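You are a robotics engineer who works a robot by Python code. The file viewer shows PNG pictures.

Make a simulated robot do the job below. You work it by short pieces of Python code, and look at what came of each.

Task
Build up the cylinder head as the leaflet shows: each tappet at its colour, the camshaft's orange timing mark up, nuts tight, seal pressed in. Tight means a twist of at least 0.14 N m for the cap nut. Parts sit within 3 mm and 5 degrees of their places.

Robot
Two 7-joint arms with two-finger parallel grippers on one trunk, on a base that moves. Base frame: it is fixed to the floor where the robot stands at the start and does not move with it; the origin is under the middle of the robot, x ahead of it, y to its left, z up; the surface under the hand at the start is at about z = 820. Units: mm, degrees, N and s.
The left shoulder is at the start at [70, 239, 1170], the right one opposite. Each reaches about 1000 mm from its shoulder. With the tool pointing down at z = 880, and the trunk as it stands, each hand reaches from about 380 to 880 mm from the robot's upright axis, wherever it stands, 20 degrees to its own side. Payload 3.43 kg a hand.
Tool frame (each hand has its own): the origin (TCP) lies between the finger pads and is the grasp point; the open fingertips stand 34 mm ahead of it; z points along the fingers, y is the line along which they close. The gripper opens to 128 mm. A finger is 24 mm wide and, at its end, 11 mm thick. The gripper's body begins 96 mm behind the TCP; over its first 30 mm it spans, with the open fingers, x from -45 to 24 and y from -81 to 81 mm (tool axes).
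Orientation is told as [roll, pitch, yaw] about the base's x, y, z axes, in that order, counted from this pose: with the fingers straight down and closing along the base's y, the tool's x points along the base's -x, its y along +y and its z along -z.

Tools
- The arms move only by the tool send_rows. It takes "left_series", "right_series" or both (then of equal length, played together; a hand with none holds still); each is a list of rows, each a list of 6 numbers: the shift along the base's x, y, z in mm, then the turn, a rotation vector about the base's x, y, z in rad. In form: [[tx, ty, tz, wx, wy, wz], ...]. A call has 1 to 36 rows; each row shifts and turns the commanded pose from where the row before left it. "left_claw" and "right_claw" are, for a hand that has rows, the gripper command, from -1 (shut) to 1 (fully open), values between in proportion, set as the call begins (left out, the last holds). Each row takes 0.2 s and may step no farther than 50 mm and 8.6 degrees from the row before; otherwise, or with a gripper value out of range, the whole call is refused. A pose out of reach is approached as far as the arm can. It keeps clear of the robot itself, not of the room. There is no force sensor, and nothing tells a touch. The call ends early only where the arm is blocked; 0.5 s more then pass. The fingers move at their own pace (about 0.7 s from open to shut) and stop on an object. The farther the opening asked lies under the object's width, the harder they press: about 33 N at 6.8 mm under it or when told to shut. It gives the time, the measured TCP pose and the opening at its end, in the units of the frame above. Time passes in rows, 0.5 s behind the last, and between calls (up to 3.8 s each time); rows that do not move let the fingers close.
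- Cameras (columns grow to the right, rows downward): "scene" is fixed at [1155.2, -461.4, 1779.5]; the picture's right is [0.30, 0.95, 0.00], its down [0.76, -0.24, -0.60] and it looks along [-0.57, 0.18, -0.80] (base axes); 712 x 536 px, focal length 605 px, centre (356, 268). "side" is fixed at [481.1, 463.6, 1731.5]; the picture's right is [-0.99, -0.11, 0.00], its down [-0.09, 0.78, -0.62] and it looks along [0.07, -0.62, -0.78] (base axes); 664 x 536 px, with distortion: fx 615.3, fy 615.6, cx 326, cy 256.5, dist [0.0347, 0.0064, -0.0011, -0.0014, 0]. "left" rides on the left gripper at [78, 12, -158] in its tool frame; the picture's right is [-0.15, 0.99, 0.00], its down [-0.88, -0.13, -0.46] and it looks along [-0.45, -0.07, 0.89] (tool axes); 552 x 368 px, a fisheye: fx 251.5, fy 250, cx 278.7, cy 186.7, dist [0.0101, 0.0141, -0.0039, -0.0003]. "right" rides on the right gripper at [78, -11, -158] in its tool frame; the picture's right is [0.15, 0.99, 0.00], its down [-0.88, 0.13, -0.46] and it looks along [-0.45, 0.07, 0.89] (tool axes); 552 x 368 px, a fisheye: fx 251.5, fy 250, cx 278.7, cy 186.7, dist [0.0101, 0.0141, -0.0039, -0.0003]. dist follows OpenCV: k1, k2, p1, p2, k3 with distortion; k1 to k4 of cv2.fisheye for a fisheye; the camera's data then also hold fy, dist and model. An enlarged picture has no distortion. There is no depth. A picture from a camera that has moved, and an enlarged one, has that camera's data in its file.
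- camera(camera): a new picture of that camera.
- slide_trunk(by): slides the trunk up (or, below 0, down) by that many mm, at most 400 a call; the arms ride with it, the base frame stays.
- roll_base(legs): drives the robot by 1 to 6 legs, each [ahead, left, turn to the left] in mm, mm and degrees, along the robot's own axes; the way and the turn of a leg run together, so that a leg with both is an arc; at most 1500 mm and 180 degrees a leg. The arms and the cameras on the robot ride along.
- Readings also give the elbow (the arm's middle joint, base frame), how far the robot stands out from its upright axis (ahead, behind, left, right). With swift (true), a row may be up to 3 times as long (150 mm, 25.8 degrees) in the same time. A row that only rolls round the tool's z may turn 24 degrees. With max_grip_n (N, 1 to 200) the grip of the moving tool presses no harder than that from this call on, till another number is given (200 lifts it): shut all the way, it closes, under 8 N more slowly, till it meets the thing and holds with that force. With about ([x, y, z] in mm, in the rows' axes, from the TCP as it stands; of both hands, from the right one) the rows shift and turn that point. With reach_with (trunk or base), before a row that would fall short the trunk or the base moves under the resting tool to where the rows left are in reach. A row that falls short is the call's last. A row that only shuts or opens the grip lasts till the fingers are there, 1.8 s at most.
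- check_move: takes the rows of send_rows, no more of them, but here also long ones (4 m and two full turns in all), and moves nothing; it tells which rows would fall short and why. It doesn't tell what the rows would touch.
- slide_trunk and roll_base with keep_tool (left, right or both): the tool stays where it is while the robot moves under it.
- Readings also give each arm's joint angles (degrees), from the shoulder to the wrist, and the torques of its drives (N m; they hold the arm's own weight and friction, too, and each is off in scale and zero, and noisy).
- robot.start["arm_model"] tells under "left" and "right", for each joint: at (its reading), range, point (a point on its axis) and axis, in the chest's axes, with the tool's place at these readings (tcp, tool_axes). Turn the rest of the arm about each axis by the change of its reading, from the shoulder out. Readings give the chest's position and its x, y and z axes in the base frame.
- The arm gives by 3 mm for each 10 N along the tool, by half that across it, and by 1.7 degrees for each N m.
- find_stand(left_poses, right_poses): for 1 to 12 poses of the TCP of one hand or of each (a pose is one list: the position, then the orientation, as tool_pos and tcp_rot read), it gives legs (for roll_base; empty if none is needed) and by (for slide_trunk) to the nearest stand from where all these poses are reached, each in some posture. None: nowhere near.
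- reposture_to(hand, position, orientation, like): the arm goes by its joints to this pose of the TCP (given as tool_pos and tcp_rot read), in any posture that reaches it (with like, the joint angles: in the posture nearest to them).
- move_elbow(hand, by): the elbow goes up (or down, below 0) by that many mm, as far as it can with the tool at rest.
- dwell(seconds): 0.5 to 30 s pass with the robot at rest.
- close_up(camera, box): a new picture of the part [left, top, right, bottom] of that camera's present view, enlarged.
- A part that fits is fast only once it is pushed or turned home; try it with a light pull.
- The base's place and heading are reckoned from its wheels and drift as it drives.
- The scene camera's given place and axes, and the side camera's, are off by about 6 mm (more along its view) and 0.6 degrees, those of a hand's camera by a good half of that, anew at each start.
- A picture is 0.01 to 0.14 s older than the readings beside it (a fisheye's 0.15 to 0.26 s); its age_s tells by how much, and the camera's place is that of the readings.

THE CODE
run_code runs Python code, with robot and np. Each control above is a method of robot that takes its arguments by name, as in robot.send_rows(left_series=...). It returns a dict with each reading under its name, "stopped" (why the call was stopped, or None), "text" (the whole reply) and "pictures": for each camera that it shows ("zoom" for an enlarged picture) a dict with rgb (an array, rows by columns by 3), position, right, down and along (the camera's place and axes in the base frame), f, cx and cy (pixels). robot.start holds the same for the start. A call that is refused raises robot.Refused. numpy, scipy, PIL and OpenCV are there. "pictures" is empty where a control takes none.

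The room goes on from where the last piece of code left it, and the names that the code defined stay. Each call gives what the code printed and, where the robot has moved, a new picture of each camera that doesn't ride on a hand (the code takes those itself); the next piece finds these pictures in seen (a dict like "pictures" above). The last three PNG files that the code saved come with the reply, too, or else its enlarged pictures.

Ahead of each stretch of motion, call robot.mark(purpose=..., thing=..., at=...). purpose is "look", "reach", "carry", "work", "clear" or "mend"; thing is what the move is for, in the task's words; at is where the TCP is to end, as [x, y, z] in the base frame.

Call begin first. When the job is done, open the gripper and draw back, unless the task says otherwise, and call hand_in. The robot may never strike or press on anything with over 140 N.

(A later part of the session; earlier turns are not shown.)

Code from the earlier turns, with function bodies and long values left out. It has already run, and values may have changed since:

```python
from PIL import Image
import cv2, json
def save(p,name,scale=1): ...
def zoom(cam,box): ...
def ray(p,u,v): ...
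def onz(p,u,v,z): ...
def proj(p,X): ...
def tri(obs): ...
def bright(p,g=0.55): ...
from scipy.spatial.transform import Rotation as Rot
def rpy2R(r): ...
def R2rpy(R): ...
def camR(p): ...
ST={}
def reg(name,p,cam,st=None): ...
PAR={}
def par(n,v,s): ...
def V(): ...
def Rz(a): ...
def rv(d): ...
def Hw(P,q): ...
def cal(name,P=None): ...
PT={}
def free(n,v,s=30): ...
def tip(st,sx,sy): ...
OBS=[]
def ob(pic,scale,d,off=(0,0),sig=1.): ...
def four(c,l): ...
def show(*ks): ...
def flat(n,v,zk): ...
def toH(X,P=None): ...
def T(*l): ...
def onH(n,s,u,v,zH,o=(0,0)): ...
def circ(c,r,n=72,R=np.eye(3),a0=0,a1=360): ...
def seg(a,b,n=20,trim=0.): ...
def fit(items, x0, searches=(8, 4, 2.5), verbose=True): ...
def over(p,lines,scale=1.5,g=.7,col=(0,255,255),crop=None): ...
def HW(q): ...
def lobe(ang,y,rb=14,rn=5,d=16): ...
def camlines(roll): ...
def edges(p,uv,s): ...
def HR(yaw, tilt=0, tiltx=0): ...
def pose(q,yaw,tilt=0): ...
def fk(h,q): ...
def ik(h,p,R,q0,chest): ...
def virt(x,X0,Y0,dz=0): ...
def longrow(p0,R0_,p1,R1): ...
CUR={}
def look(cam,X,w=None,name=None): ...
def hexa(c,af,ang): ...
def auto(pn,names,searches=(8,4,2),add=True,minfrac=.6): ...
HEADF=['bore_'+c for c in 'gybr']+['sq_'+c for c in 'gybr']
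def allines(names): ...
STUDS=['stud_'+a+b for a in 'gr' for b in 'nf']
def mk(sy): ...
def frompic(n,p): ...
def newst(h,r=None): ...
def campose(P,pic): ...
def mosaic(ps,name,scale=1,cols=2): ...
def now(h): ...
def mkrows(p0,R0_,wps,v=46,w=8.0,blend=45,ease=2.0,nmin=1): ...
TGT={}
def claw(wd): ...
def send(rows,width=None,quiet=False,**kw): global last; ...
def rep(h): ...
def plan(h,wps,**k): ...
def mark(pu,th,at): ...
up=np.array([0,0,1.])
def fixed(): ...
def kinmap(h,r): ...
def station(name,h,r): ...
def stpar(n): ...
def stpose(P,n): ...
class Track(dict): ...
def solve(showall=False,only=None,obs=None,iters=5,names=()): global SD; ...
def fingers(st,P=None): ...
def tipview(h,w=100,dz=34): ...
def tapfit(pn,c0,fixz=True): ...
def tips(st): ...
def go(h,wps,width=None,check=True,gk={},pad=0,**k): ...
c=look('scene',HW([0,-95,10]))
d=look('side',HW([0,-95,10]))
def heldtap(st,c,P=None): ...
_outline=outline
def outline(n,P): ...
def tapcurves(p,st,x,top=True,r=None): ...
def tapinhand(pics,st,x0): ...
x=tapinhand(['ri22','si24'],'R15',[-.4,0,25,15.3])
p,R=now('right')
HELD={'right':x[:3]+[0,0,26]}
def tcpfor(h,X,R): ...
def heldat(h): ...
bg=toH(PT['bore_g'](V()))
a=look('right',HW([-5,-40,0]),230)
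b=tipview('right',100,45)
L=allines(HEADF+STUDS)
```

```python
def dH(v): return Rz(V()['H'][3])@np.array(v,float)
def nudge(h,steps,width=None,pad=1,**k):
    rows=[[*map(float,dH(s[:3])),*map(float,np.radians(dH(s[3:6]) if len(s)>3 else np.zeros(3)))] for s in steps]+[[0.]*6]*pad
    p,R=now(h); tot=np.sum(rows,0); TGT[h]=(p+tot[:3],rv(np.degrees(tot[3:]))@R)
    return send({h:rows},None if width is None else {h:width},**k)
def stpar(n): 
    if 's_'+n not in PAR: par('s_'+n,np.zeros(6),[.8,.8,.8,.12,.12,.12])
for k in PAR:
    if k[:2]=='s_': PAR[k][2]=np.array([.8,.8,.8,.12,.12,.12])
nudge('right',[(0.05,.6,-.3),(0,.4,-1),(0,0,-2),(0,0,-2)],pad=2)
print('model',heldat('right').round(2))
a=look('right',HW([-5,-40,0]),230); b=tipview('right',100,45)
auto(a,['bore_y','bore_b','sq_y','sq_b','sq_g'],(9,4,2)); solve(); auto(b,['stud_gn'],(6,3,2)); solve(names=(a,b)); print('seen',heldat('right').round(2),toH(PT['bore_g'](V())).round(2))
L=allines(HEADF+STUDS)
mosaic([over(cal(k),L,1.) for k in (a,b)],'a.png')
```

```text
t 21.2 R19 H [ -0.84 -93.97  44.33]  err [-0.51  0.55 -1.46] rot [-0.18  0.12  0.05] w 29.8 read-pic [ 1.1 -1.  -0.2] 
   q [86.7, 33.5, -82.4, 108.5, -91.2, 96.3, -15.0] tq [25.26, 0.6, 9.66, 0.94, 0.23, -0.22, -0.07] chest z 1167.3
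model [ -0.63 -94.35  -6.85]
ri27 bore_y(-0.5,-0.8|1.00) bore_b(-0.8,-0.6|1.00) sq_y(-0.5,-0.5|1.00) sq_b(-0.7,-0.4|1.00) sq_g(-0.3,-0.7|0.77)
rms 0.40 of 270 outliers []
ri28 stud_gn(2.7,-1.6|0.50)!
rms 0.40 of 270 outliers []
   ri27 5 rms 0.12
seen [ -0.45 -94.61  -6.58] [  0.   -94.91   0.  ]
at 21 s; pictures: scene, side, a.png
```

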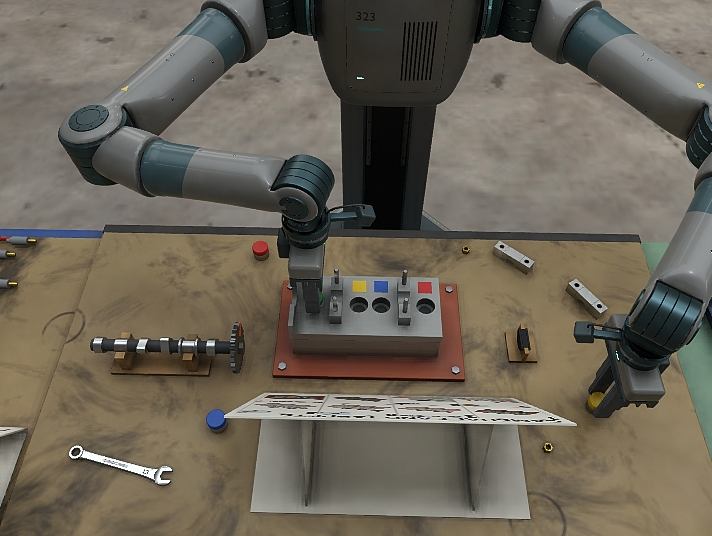

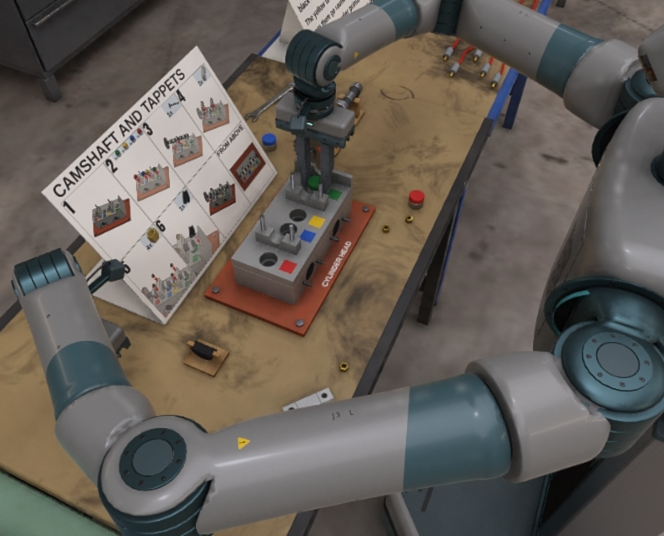

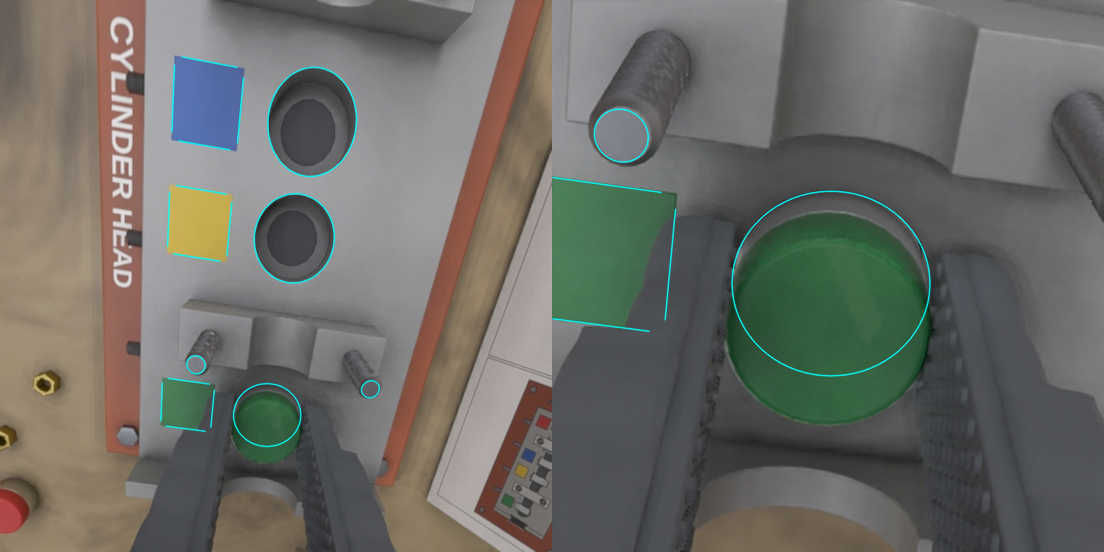

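```python
nudge('right',[(0.15,-.1,-3),(0.1,-.1,-3.5),(0,0,-2.3)],pad=0)
mark('clear','green tappet',HW([0,-95,110]))
send({'right':[[0.]*6]},{'right':44})
fixed(); b=tipview('right',100,45); d=look('side',HW([0,-95,10]))
bg=toH(PT['bore_g'](V())); L=[circ(HW(bg+[0,0,z]),15.4) for z in(8,10)]
mosaic([over(cal(k),L,1.2) for k in (b,d)],'a.png')
```

```text
t 22.3 R21 H [ -0.27 -93.44  36.02]  err [0.16 1.01 0.22] rot [ 0.08 -0.13 -0.01] w 29.8 read-pic [ 0.1 -1.3  0. ] 
   q [85.9, 33.6, -82.7, 108.7, -92.2, 95.7, -14.9] tq [24.44, 0.24, 8.85, 1.15, 0.69, -0.4, -0.09] chest z 1167.3
t 23.2 R23 H [ -1.77 -93.56  34.29]  err [-1.33  0.89 -1.51] rot [ 0.09 -0.13 -0.07] w 44.0 read-pic [ 1.  -1.2  1.3] 
   q [85.9, 33.6, -82.7, 108.7, -92.1, 95.7, -14.8] tq [25.88, 1.5, 9.57, 0.01, 0.11, -0.01, 0.01] chest z 1167.3
at 23 s; pictures: scene, side, a.png
```

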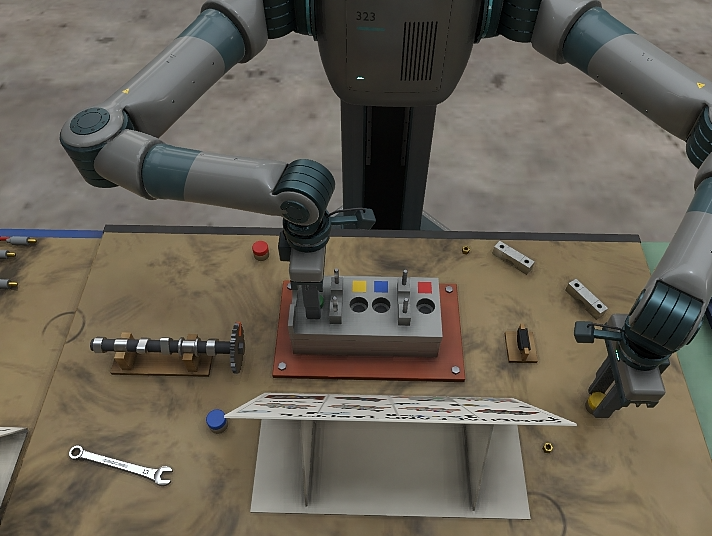

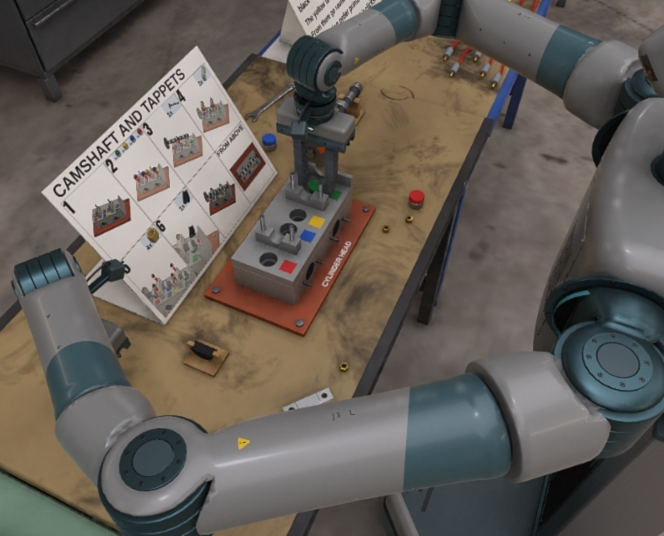

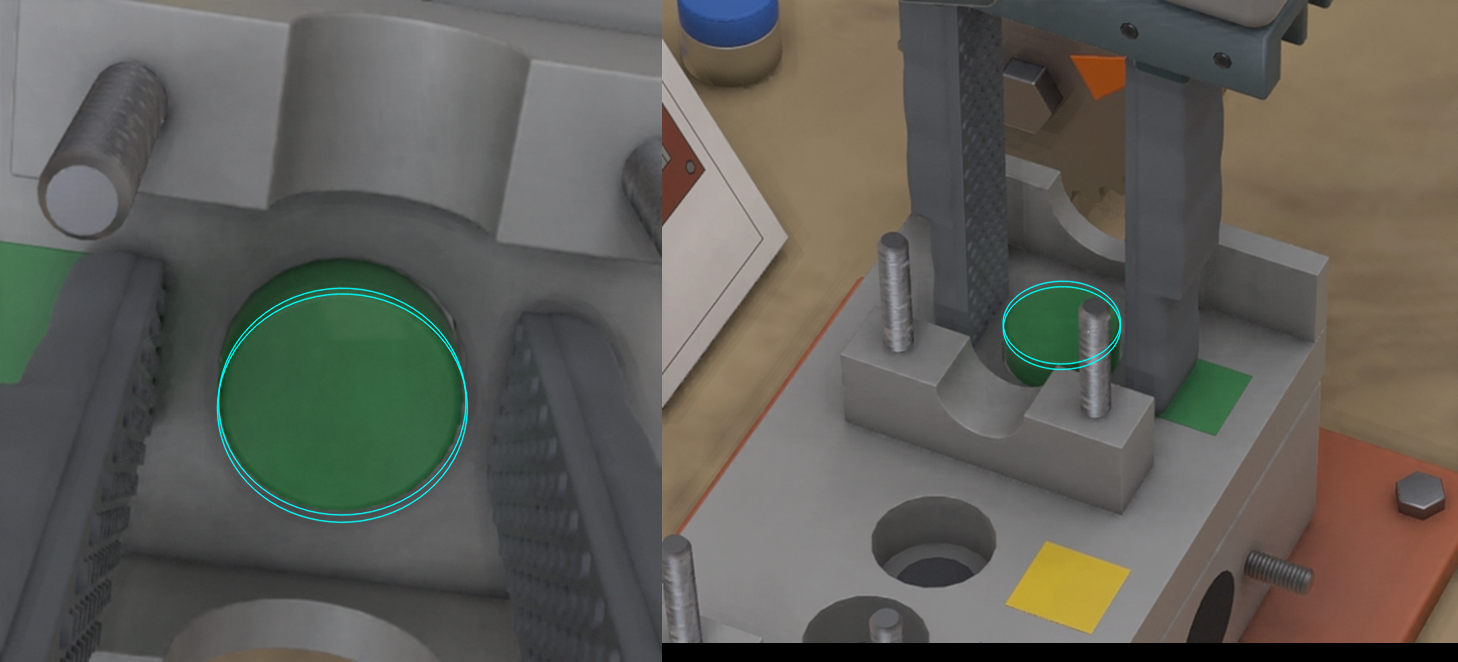

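```python
for h in('left','right'):
    seen_=set(); D=[]
    for n,s in ST.items():
        if s['h']==h and tuple(s['p'].round(2)) not in seen_:
            seen_.add(tuple(s['p'].round(2))); D.append(np.r_[s['R'].T@(s['pr']-s['p']),s['R'].T@Rot.from_matrix(s['Rr']@s['R'].T).as_rotvec(degrees=True)])
    D=np.array(D); print(h,len(D),D.mean(0).round(2),D.std(0).round(2))
for n,s in ST.items():
    if s['h']=='left' and int(n[1:])>=11 or n in('R14','R17','R19','R21','R23'): print(n,s['pr'],s['p'].round(1),R2rpy(s['Rr']).round(2),R2rpy(s['R']).round(2),s.get('q'))
```

```text
left 12 [-0.52  0.5   0.46 -0.02 -0.05  0.03] [0.79 0.44 0.78 0.03 0.05 0.11]
right 12 [-1.06  0.77 -0.07  0.02  0.03 -0.02] [0.46 0.94 0.54 0.06 0.05 0.06]
L11 [878.1  43.  870.5] [878.3  42.5 870.1] [ 0.  -0.2 71.2] [-2.000e-02 -1.100e-01  7.118e+01] [ 89.3  41.5 -97.7  75.7 -88.8  81.8 -56. ]
L13 [878.4  43.5 870.5] [878.2  42.3 871.7] [ 0.  -0.1 71.2] [-4.00e-02 -4.00e-02  7.13e+01] [ 89.1  41.6 -97.7  75.8 -88.8  81.6 -55.9]
R14 [ 593.7 -362.   964.3] [ 593.  -360.6  964.6] [-3.000e-01  1.000e-01 -1.086e+02] [  -0.29    0.11 -108.62] [ 88.   33.4 -81.6 107.9 -89.2  97.3 -15.7]
L16 [878.5  43.9 869.9] [878.1  42.7 871.7] [ 0.  -0.1 71.2] [-5.000e-02 -1.000e-02  7.132e+01] [ 89.1  41.5 -97.7  75.8 -88.8  81.6 -55.9]
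R17 [ 594.  -362.3  954. ] [ 592.9 -360.5  954.7] [   0.2    0.2 -109.1] [   0.27    0.18 -109.1 ] [ 87.2  33.8 -82.  108.4 -90.6  96.5 -15.2]
L18 [878.6  43.4 869.9] [878.1  42.2 871.7] [ 0.  -0.1 71.2] [ 1.000e-02 -9.000e-02  7.128e+01] [ 89.2  41.5 -97.8  75.8 -88.8  81.7 -55.9]
R19 [ 593.3 -360.7  947.8] [ 592.2 -359.7  948. ] [ 2.000e-01  1.000e-01 -1.089e+02] [ 1.4000e-01 -2.0000e-02 -1.0903e+02] [ 86.7  33.5 -82.4 108.5 -91.2  96.3 -15. ]
L20 [877.1  42.8 871.2] [878.1  42.2 871.7] [ 0.1 -0.1 71.1] [ 3.000e-02 -1.000e-01  7.129e+01] [ 89.2  41.5 -97.7  75.8 -88.8  81.7 -55.9]
R21 [ 593.  -360.7  939.6] [ 592.9 -359.4  939.6] [ 3.00e-01  1.00e-01 -1.09e+02] [ 2.7000e-01  5.0000e-02 -1.0906e+02] [ 85.9  33.6 -82.7 108.7 -92.2  95.7 -14.9]
L22 [877.   42.9 871.2] [878.1  42.3 871.8] [ 0.  -0.1 71.1] [-2.000e-02 -4.000e-02  7.131e+01] [ 89.1  41.5 -97.7  75.8 -88.8  81.6 -55.9]
R23 [ 592.4 -360.2  939.2] [ 591.4 -359.   937.9] [ 2.00e-01  1.00e-01 -1.09e+02] [ 2.7000e-01  7.0000e-02 -1.0911e+02] [ 85.9  33.6 -82.7 108.7 -92.1  95.7 -14.8]
at 23 s; pictures: none, as the robot has not moved
```

```python
def blendpose(s):
    s['p0']=(s['p']+s['pr'])/2; s['R0']=rv(.5*Rot.from_matrix(s['Rr']@s['R'].T).as_rotvec(degrees=True))@s['R']
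for s in ST.values(): blendpose(s)
_frompic=frompic
def frompic(n,p): _frompic(n,p); blendpose(ST[n])
def stpose(P,n):
    s=ST[n]; d=P['s_'+n]+s['K']@P['k_'+s['h']]; p,R=s['p0']+d[:3], rv(d[3:])@s['R0']
    if n in('L0','R0'):
        D=P['drift']; p=Rz(D[2])@p+[D[0],D[1],0]; R=Rz(D[2])@R
    return p,R
def stpar(n): 
    if 's_'+n not in PAR: par('s_'+n,np.zeros(6),[.6,.6,.6,.1,.1,.1])
for k in PAR:
    if k[:2]=='s_': PAR[k][2]=np.array([.6,.6,.6,.1,.1,.1])
solve(); P=V(); tb=toH(PT['tb'](P)); print(tb, toH(now('right')[0]),toH(now('left')[0]))
pr=toH(now('right')[0]); pl=toH(now('left')[0])
rr=plan('right',[(HW([pr[0],pr[1],95]),HR(-90),25),(HW([170,-235,80]),HR(-76),35),(HW(tb+[0,0,50]),HR(-75))],v=40)
rl=plan('left',[(HW([pl[0],pl[1],30]),HR(90),35),(HW([60,150,128]),None,70),(HW([0,-19,128]),None,35),(HW([0,-19,57]),None)],v=42,ease=2.5)+[[0.]*6]
c=robot.check_move(left_series=rl,right_series=rr+[[0.]*6]*(len(rl)-len(rr))); print(len(rl),len(rr),c['text'])
assert 'every row is in reach' in c['text']
mark('carry','yellow tappet',HW([0,-19,35]))
send({'left':rl,'right':rr},{'right':50})
fixed(); a=look('left',HW([-5,-60,0]),230); b=tipview('left',100,45); c=look('side',HW([0,-19,10])); d=look('right',HW(tb),120)
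L=allines(HEADF+STUDS+['tb'])+fingers(CUR['left'])+fingers(CUR['right'])+heldtap(CUR['left'],[0,0,24]); print(a,b,c,d)
print(mosaic([over(cal(k),L,1.3) for k in (a,b,c,d)],'a.png'))
```

```text
rms 0.41 of 270 outliers []
[ 185.15164247 -244.22167765  -57.96540821] [ -1.62605342 -93.56688492  34.98244744] [139.32476563 378.56581936 -32.85889712]
17 11 every row is in reach
t 28.0 L24 H [ -1.37 -18.44  55.44]  err [-1.37  0.56 -1.56] rot [ 0.16 -0.01 -0.13] w 29.4 read-pic [0.3 1.1 0.9] 
   q [97.8, 8.8, -95.1, 92.9, -82.8, 85.9, -6.6] tq [25.65, 0.64, 10.59, -1.78, 0.16, 0.24, 0.04] chest z 1164.7
t 28.0 R25 H [ 184.86 -243.89   -5.38]  err [-0.29  0.33  2.58] rot [0.44 0.01 0.16] w 49.7 read-pic [ 1.7 -3.5 -1.1] 
   q [84.8, 32.0, -83.6, 64.8, -95.6, 91.0, -72.7] tq [29.71, 1.53, 8.35, 1.44, 0.09, -0.12, 0.02] chest z 1164.7
le31 le32 si33 ri34
[(0, 0), (717, 0), (0, 717), (863, 717)]
at 28 s; pictures: scene, side, a.png
```

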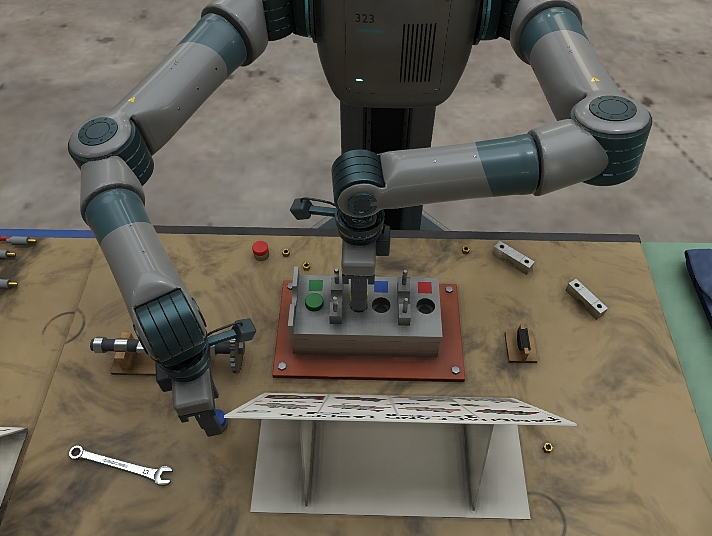

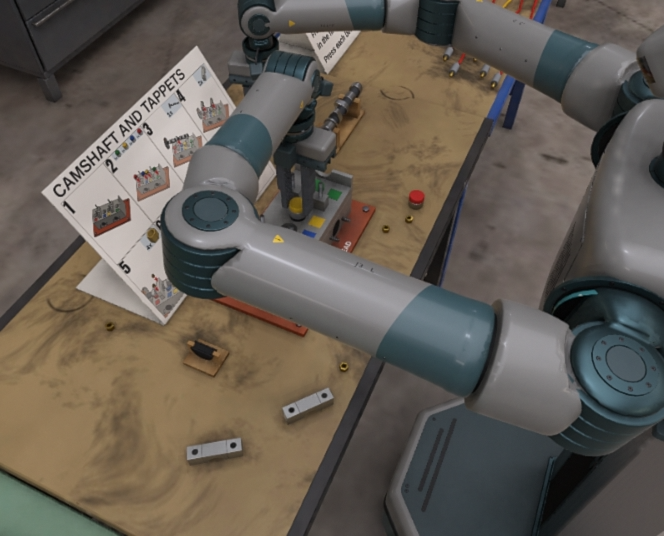

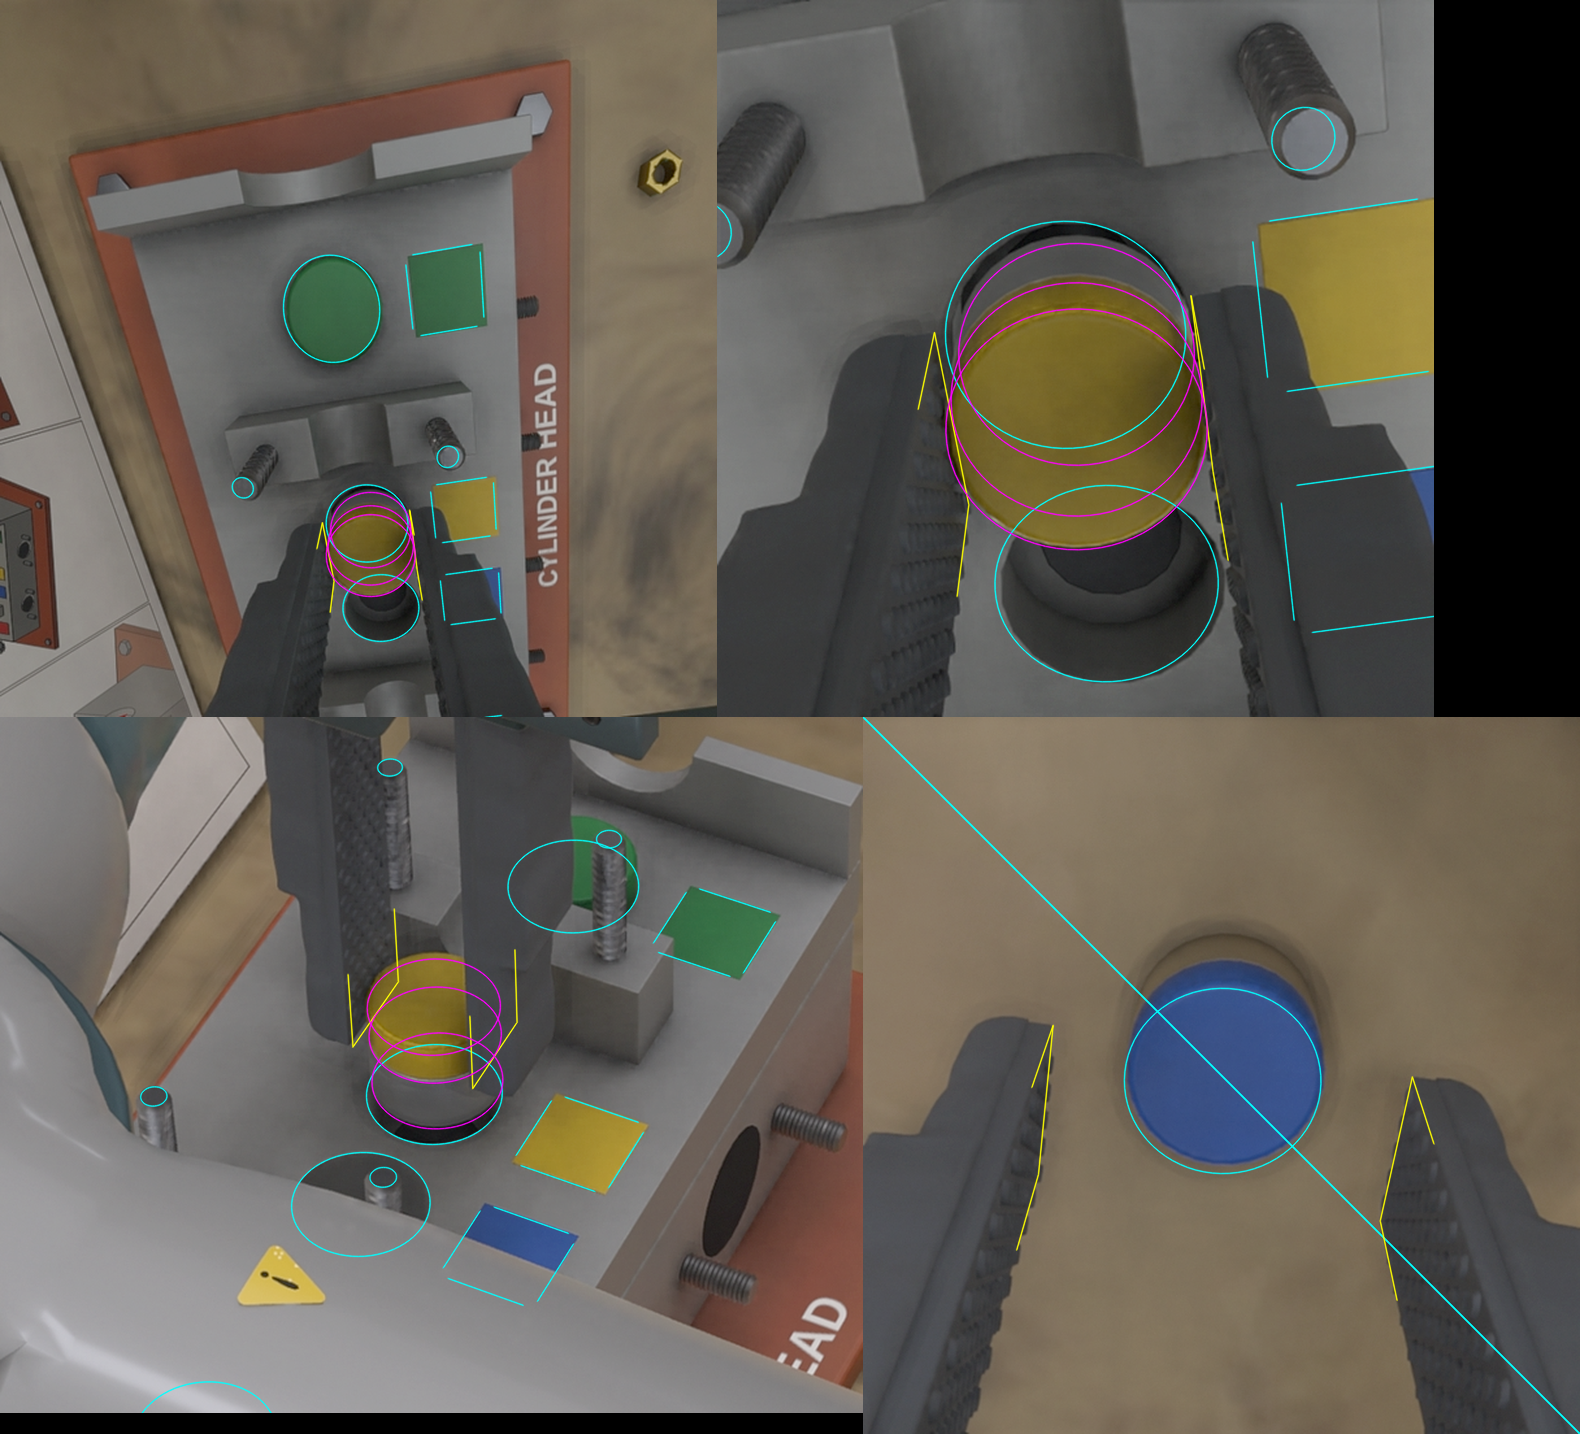

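```python
auto('le31',['sq_g','sq_y'],(6,3,2)); ob('le31',1.3,{'n2':(665,172),'wall_no':(531,115),'wall_ni':(533,152),'notch_no':(372,144),'notch_ni':(374,178),'notch_fo':(237,171),'notch_fi':(243,203),'wall_fo':(89,197),'wall_fi':(98,230)},sig=1.2)
tips('L24'); ob('si33',1.3,{'tip_L24_-1_-1':(353,1047)},off=(0,717))
ob('le32',1.3,{'stud_gn':(1311,140),'tip_L24_1_-1':(933,333),'tip_L24_1_1':(1192,294)},off=(717,0))
solve(); auto('le32',['bore_b','stud_gn'],(5,3,2),minfrac=.45)
X1,_=tapfit('ri34',PT['tb'](V())); OBS.append(('ri34','tb',*proj(cal('ri34'),X1)[0],1.))
fixed(); e=look('scene',PT['tb'](V()))
solve(names=('le31','le32','si33','ri34')); rep('left'); rep('right')
x=tapinhand(['le32','si33'],'L24',[0.3,0,23.5,15.6]); HELD['left']=x[:3]+[0,0,26]; print('bottom',heldat('left').round(2),toH(PT['bore_y'](V())).round(2))
def over(p,lines,scale=1.5,g=.7,col=(0,255,255),crop=None):
    im=np.array(Image.fromarray(bright(p,g)).resize((int(p['rgb'].shape[1]*scale),int(p['rgb'].shape[0]*scale)),Image.LANCZOS))
    for l in lines:
        c=col
        if isinstance(l,tuple): l,c=l
        l=np.atleast_2d(l)
        if ((l-p['position'])@p['along']).min()<20: continue
        uv=proj(p,l)*scale-.5
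        if abs(uv).max()>6000: continue
        if len(uv)==1: cv2.drawMarker(im,tuple(int(round(a)) for a in uv[0]),c,cv2.MARKER_CROSS,10,1)
        else: cv2.polylines(im,[np.round(uv*16).astype(np.int32)],False,c,1,cv2.LINE_AA,4)
    return im
L=allines(HEADF+STUDS+['tb'])+fingers(CUR['right'])
mosaic([over(cal(k),L,1.2) for k in ('le32',e)],'a.png')
```

```text
le31 sq_g(2.5,0.5|1.00) sq_y(2.2,0.5|0.80)
rms 0.42 of 285 outliers []
le32 bore_b(0.7,-0.4|0.78) stud_gn(2.0,0.8|0.44)!
  fit [ 721.28 -561.4 ] n 110 med 0.28
rms 0.43 of 287 outliers []
   le31 11 rms 0.48
   le32 4 rms 0.53
   si33 1 rms 1.54
   ri34 1 rms 0.19
t 28.0 L24 H [ -0.68 -18.71  55.23]  err [-0.19  0.71 -1.52] rot [ 0.16 -0.16 -0.04] w 29.4 read-pic [0.3 1.1 0.9] 
   q [97.8, 8.8, -95.1, 92.9, -82.8, 85.9, -6.6] tq [25.65, 0.64, 10.59, -1.78, 0.16, 0.24, 0.04] chest z 1164.7
t 28.0 R25 H [ 184.99 -245.29   -5.05]  err [ 0.47 -0.53  3.17] rot [ 0.39 -0.06  0.17] w 49.7 read-pic [ 1.7 -3.5 -1.1] 
   q [84.8, 32.0, -83.6, 64.8, -95.6, 91.0, -72.7] tq [29.71, 1.53, 8.35, 1.44, 0.09, -0.12, 0.02] chest z 1164.7
  fit [ 0.79  0.14 23.52 15.74] n 283 med 0.37
bottom [ -0.69 -19.36   5.71] [ -0.   -18.98   0.  ]
at 28 s; pictures: b.png, a.png
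```

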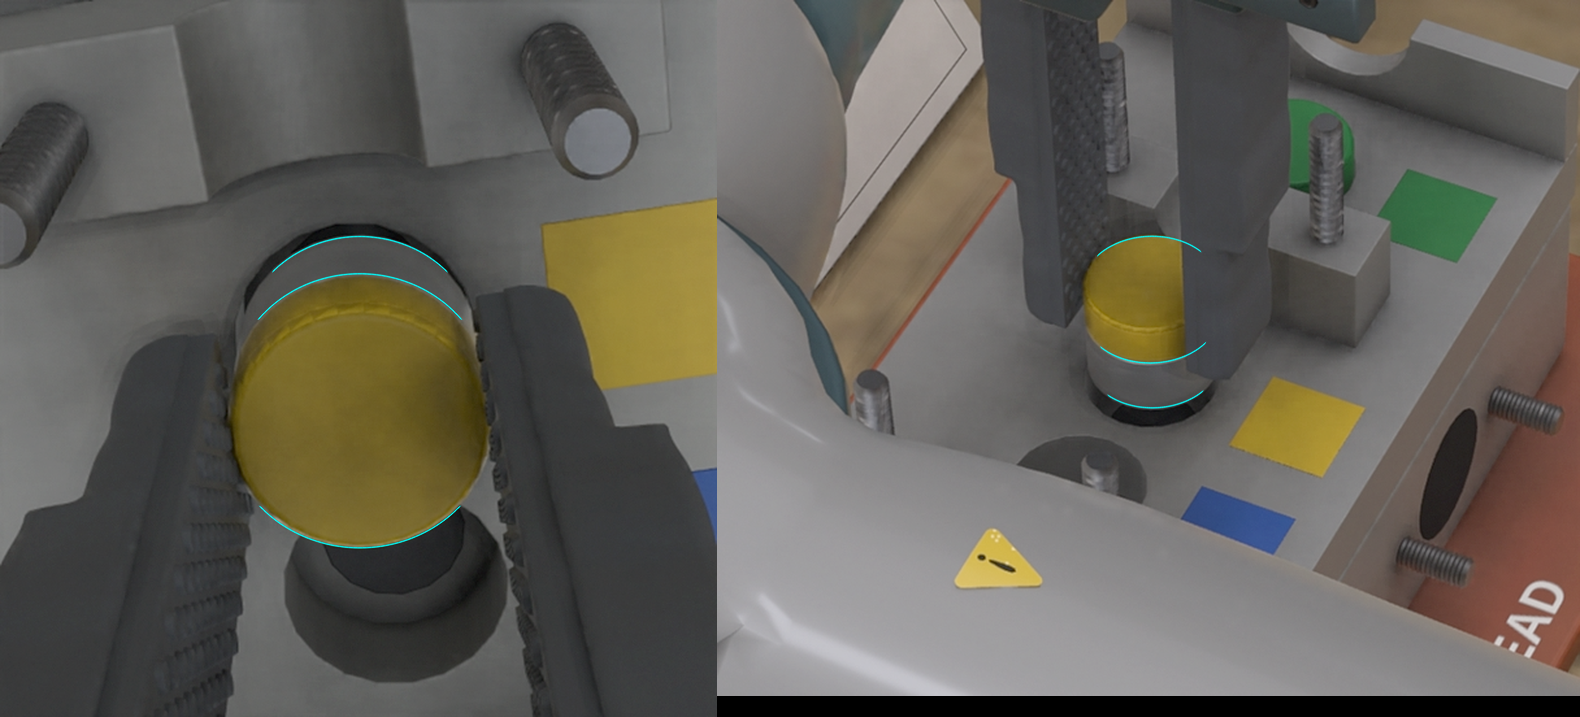

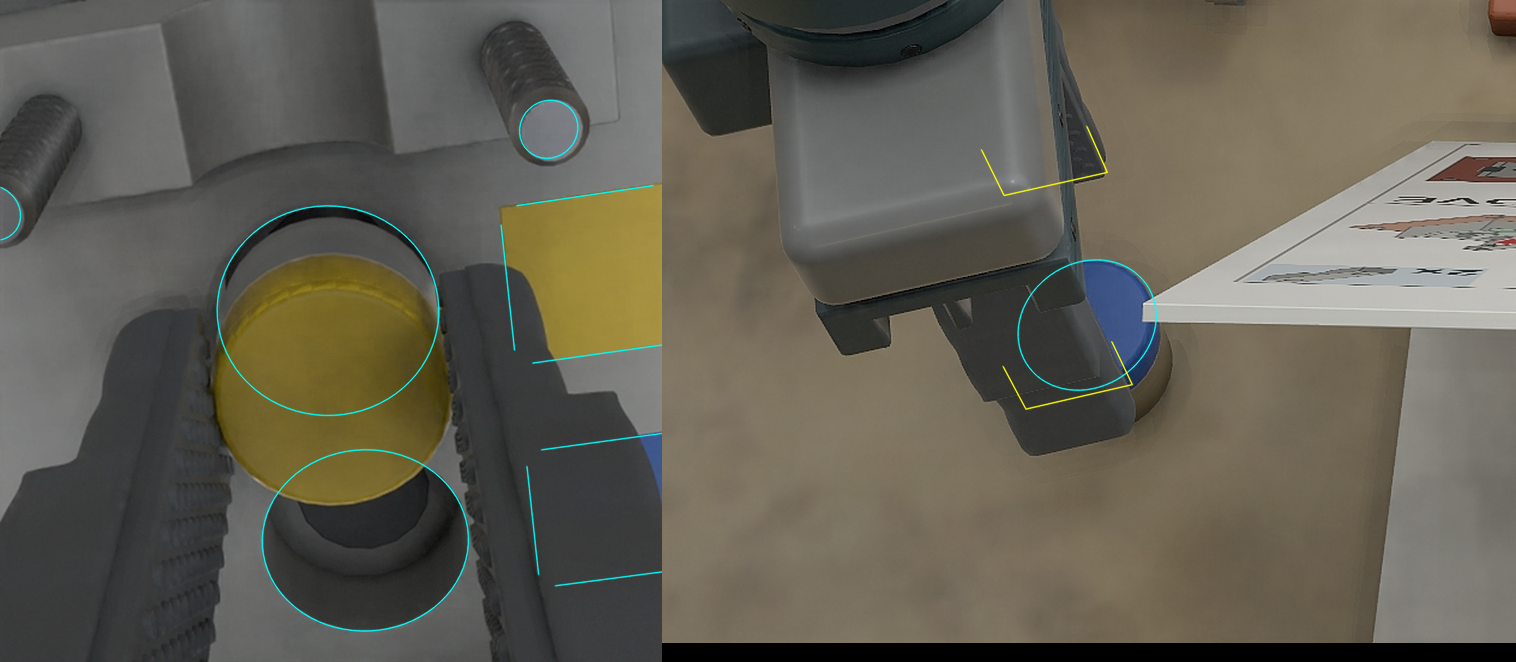

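```python
def relrows(steps): return [[*map(float,dH(s[:3])),*map(float,np.radians(dH(s[3:6]) if len(s)>3 else np.zeros(3)))] for s in steps]
P=V(); tb=PT['tb'](P)
rl=relrows([(.5,.3,-1.5),(.15,.1,-2.5),(0,0,-2),(0,0,-2),(0,0,-2),(0,0,0)]); TGT['left']=(now('left')[0]+np.sum(rl,0)[:3],now('left')[1])
send({'left':rl,'right':plan('right',[(tb+up*25.5,HR(-75))],v=10,ease=1.5)})
print('model',heldat('left').round(2))
a=look('left',HW([-5,-60,0]),230); b=tipview('left',100,45); c=tipview('right')
auto(a,['sq_g','sq_y'],(9,4,2)); solve(); auto(b,['stud_gn','bore_b'],(6,3,2),minfrac=.4)
X1,_=tapfit(c,PT['tb'](V())); OBS.append((c,'tb',*proj(cal(c),X1)[0],1.))
solve(names=(a,b,c)); print('seen',heldat('left').round(2)); p,R=now('right'); print('blue in tool',(R.T@(PT['tb'](V())-p)).round(2))
L=allines(HEADF+STUDS+['tb'])
mosaic([over(cal(k),L,1.) for k in (a,b,c)],'a.png',cols=3)
```

```text
t 29.6 L26 H [ -0.33 -17.25  45.59]  err [-0.3   1.05  0.36] rot [ 0.07  0.04 -0.01] w 29.4 read-pic [ 0.3 -0.6  0.3] 
   q [97.1, 8.9, -95.6, 93.1, -83.6, 85.3, -6.5] tq [25.82, 0.6, 9.63, -2.62, 0.04, 0.25, 0.11] chest z 1164.7
t 29.6 R27 H [ 186.85 -244.07  -34.68]  err [ 1.62  0.16 -2.2 ] rot [-0.15 -0.01  0.12] w 49.7 read-pic [ 0.4 -0.4 -0.6] 
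   q [82.7, 31.2, -84.3, 63.5, -96.7, 88.9, -73.0] tq [30.15, 1.15, 8.93, 0.58, 0.11, 0.01, 0.05] chest z 1164.7
model [ -0.37 -17.85  -3.93]
le36 sq_g(-0.2,1.7|1.00) sq_y(-0.1,0.9|0.78)
rms 0.42 of 289 outliers []
le37 stud_gn(1.0,1.8|0.47) bore_b(-0.2,-0.2|0.85)
  fit [ 721.95 -564.27] n 110 med 0.18
rms 0.42 of 292 outliers []
   le36 2 rms 0.23
   le37 2 rms 0.18
   ri38 1 rms 0.23
seen [ -0.45 -18.43  -3.86]
blue in tool [-0.87 -1.22 22.67]
at 30 s; pictures: scene, side, a.png
```

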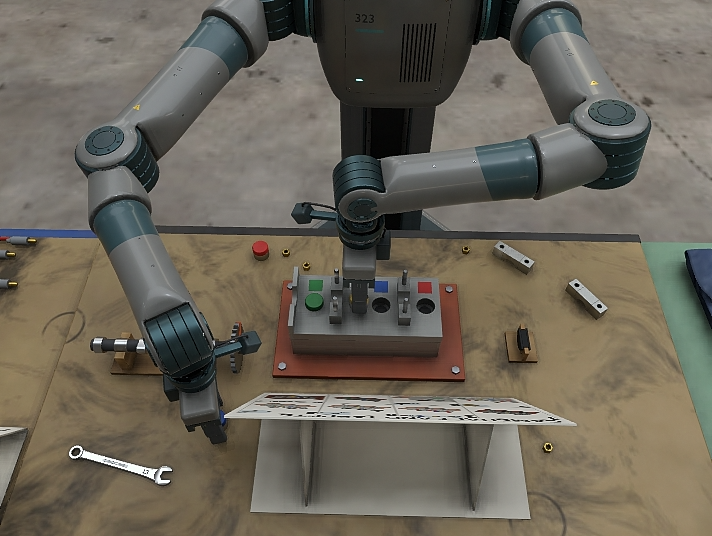

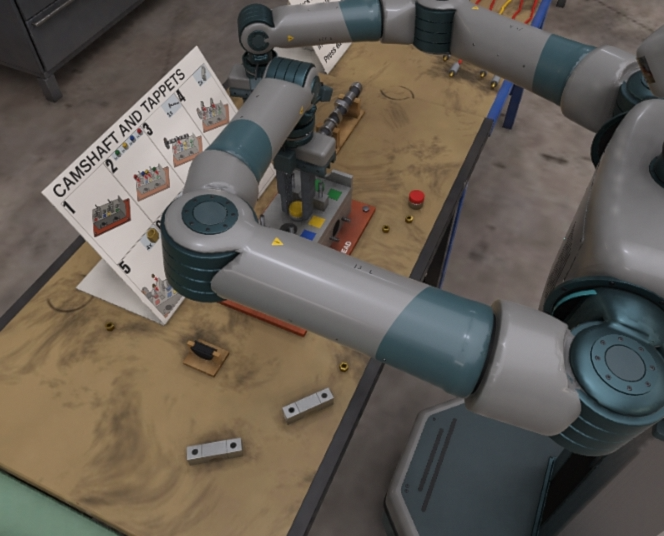

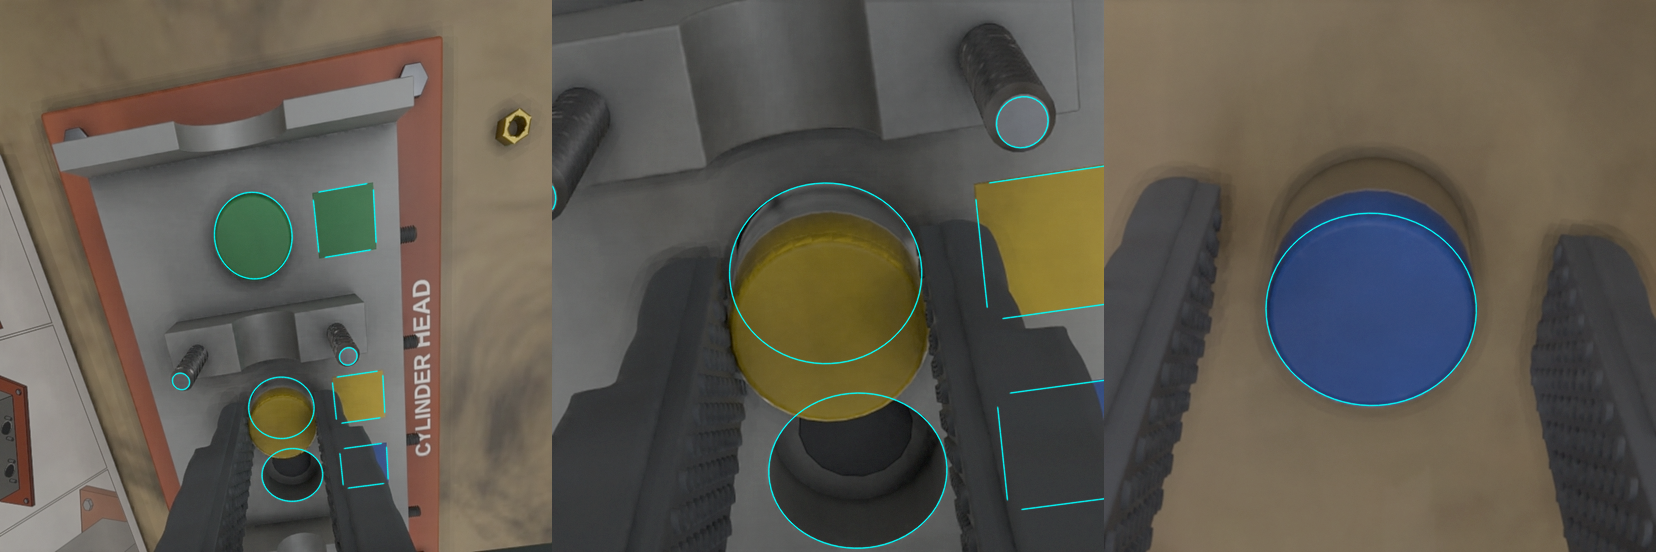

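```python
rl=relrows([(.2,-.2,-3),(.1,-.1,-4),(0,0,-3.3)]); TGT['left']=(now('left')[0]+np.sum(rl,0)[:3],now('left')[1])
tb=PT['tb'](V())
send({'left':rl,'right':plan('right',[(tb+up*25,HR(-75))],v=2,ease=1)})
mark('reach','blue tappet',tb+up*25)
send({'left':[[0.]*6],'right':[[0.]*6]},{'left':44,'right':0})
b=tipview('left',100,45); c=tipview('right')
mosaic([over(cal(k),[],1.) for k in (b,c)],'a.png',cols=3)
```

```text
t 30.7 L28 H [-1.000e-02 -1.826e+01  3.568e+01]  err [ 0.05 -0.09  0.32] rot [-0.06  0.07 -0.07] w 29.4 read-pic [0.2 0.9 0.7] 
   q [96.3, 8.6, -96.1, 92.7, -84.2, 84.8, -6.7] tq [26.03, 1.84, 10.41, -0.83, -0.22, 0.04, 0.15] chest z 1164.7
t 30.7 R29 H [ 185.59 -244.77  -31.54]  err [ 0.32 -0.48  1.42] rot [-0.05  0.07 -0.4 ] w 49.7 read-pic [ 0.2 -1.   1.4] 
   q [83.0, 31.5, -84.2, 63.9, -96.5, 89.2, -72.5] tq [30.0, 1.77, 8.6, 0.32, 0.08, -0.01, -0.08] chest z 1164.7
t 31.3 L30 H [  0.14 -18.34  35.71]  err [ 0.2  -0.17  0.35] rot [-0.04  0.03 -0.02] w 44.7 read-pic [0.2 0.9 0.7] 
   q [96.3, 8.6, -96.0, 92.7, -84.2, 84.8, -6.7] tq [25.24, 1.24, 10.38, -1.37, 0.0, 0.17, 0.11] chest z 1164.7
t 31.3 R31 H [ 186.21 -245.43  -31.55]  err [ 0.94 -1.14  1.41] rot [-0.01  0.15 -0.41] w 29.8 read-pic [-0.2  0.   1. ] 
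   q [83.0, 31.4, -84.2, 63.7, -96.5, 89.2, -72.7] tq [29.65, 0.63, 8.69, 1.02, 0.18, -0.04, -0.1] chest z 1164.7
at 31 s; pictures: scene, side, a.png
```

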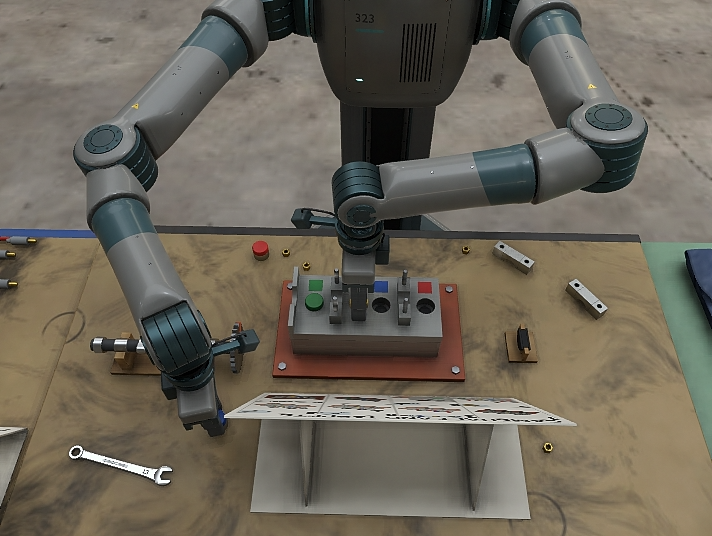

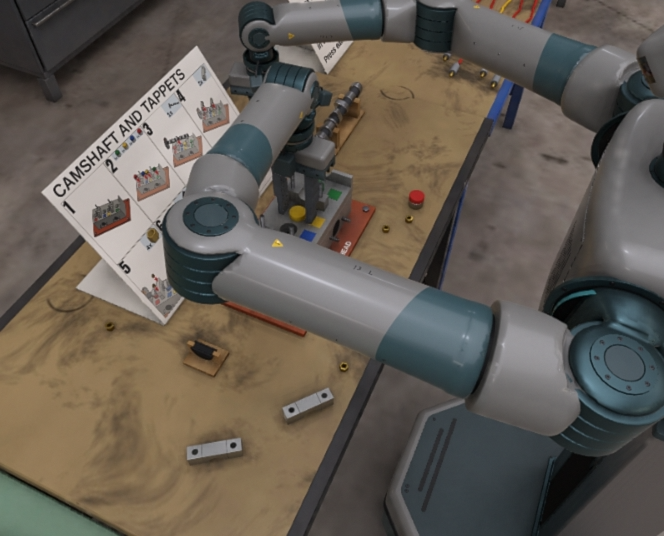

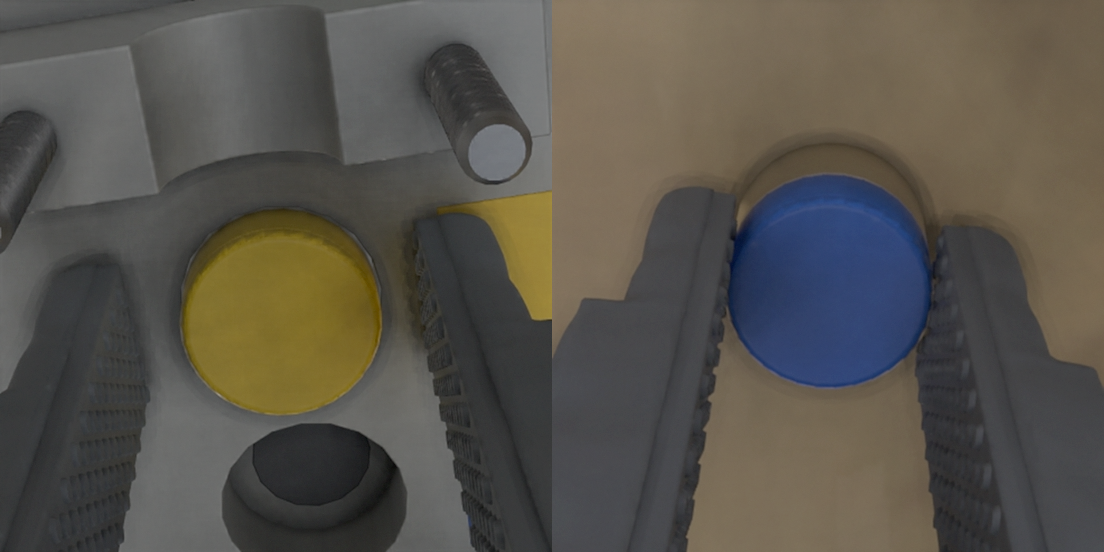

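```python
P=V(); pr=toH(now('right')[0]); pl=toH(now('left')[0])
c2=(toH(PT['c2a'](P))+toH(PT['c2b'](P)))/2; d=toH(PT['c2b'](P))-toH(PT['c2a'](P)); y2=np.degrees(np.arctan2(d[1],d[0]))+90; print(c2,y2)
rl=plan('left',[(HW([pl[0],pl[1],125]),HR(90),30),(HW([-40,250,125]),HR(112),80),(HW(c2+[0,0,110]),HR(y2),40),(HW(c2+[0,0,60]),None)],v=46)
rr=plan('right',[(HW([pr[0]-2,pr[1],35]),HR(-76),35),(HW([110,-190,125]),HR(-82),60),(HW([0,19,130]),HR(-90),35),(HW([0,19,57]),None)],v=38,ease=2.5)+[[0.]*6]
rr=[[0.]*6]*1+rr
c=robot.check_move(left_series=rl+[[0.]*6]*(len(rr)-len(rl)),right_series=rr); print(len(rl),len(rr),c['text'])
pL=now('left')[0]+np.cumsum(np.array(rl+[[0.]*6]*(len(rr)-len(rl)))[:,:3],0); pR=now('right')[0]+np.cumsum(np.array(rr)[:,:3],0); gap=np.linalg.norm((pL-pR)[:,:2],axis=1); print(gap.round(0))
assert 'every row is in reach' in c['text'] and gap.min()>270
mark('carry','blue tappet',HW([0,19,35]))
send({'left':rl,'right':rr},{'left':44})
fixed(); a=look('right',HW([-5,70,0]),230); b=tipview('right',100,45); c=look('side',HW([0,19,10]))
L=allines(HEADF+STUDS)+fingers(CUR['right'])+heldtap(CUR['right'],[0,0,26]); print(a,b,c)
print(mosaic([over(cal(k),L,1.3) for k in (a,b,c)],'a.png'))
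```

```text
[-70.02324132 402.98669054 -60.99979276] 124.88407332270546
15 18 every row is in reach
[294. 293. 301. 333. 353. 371. 387. 398. 407. 413. 418. 422. 421. 397.
 390. 390. 390. 390.]
t 36.0 L32 H [-68.38 399.61  -1.85]  err [ 1.64 -3.38 -0.85] rot [-0.42 -0.07  0.16] w 44.7 read-pic [-0.6  0.5 -0.2] 
   q [95.5, 65.3, -100.6, 120.2, -90.8, 83.5, -0.3] tq [16.71, -1.55, 10.08, -0.09, 0.23, 0.21, 0.14] chest z 1163.4
t 36.0 R33 H [ 0.46 16.18 53.96]  err [ 0.46 -2.82 -3.04] rot [-0.24  0.09  0.37] w 29.8 read-pic [ 1.3 -1.   0.6] 
   q [91.8, 19.5, -87.3, 100.8, -87.9, 93.1, -8.9] tq [26.96, 0.62, 10.02, 0.54, 0.15, 0.06, -0.06] chest z 1163.4
ri41 ri42 si43
[(0, 0), (717, 0), (0, 717)]
at 36 s; pictures: scene, side, a.png
```

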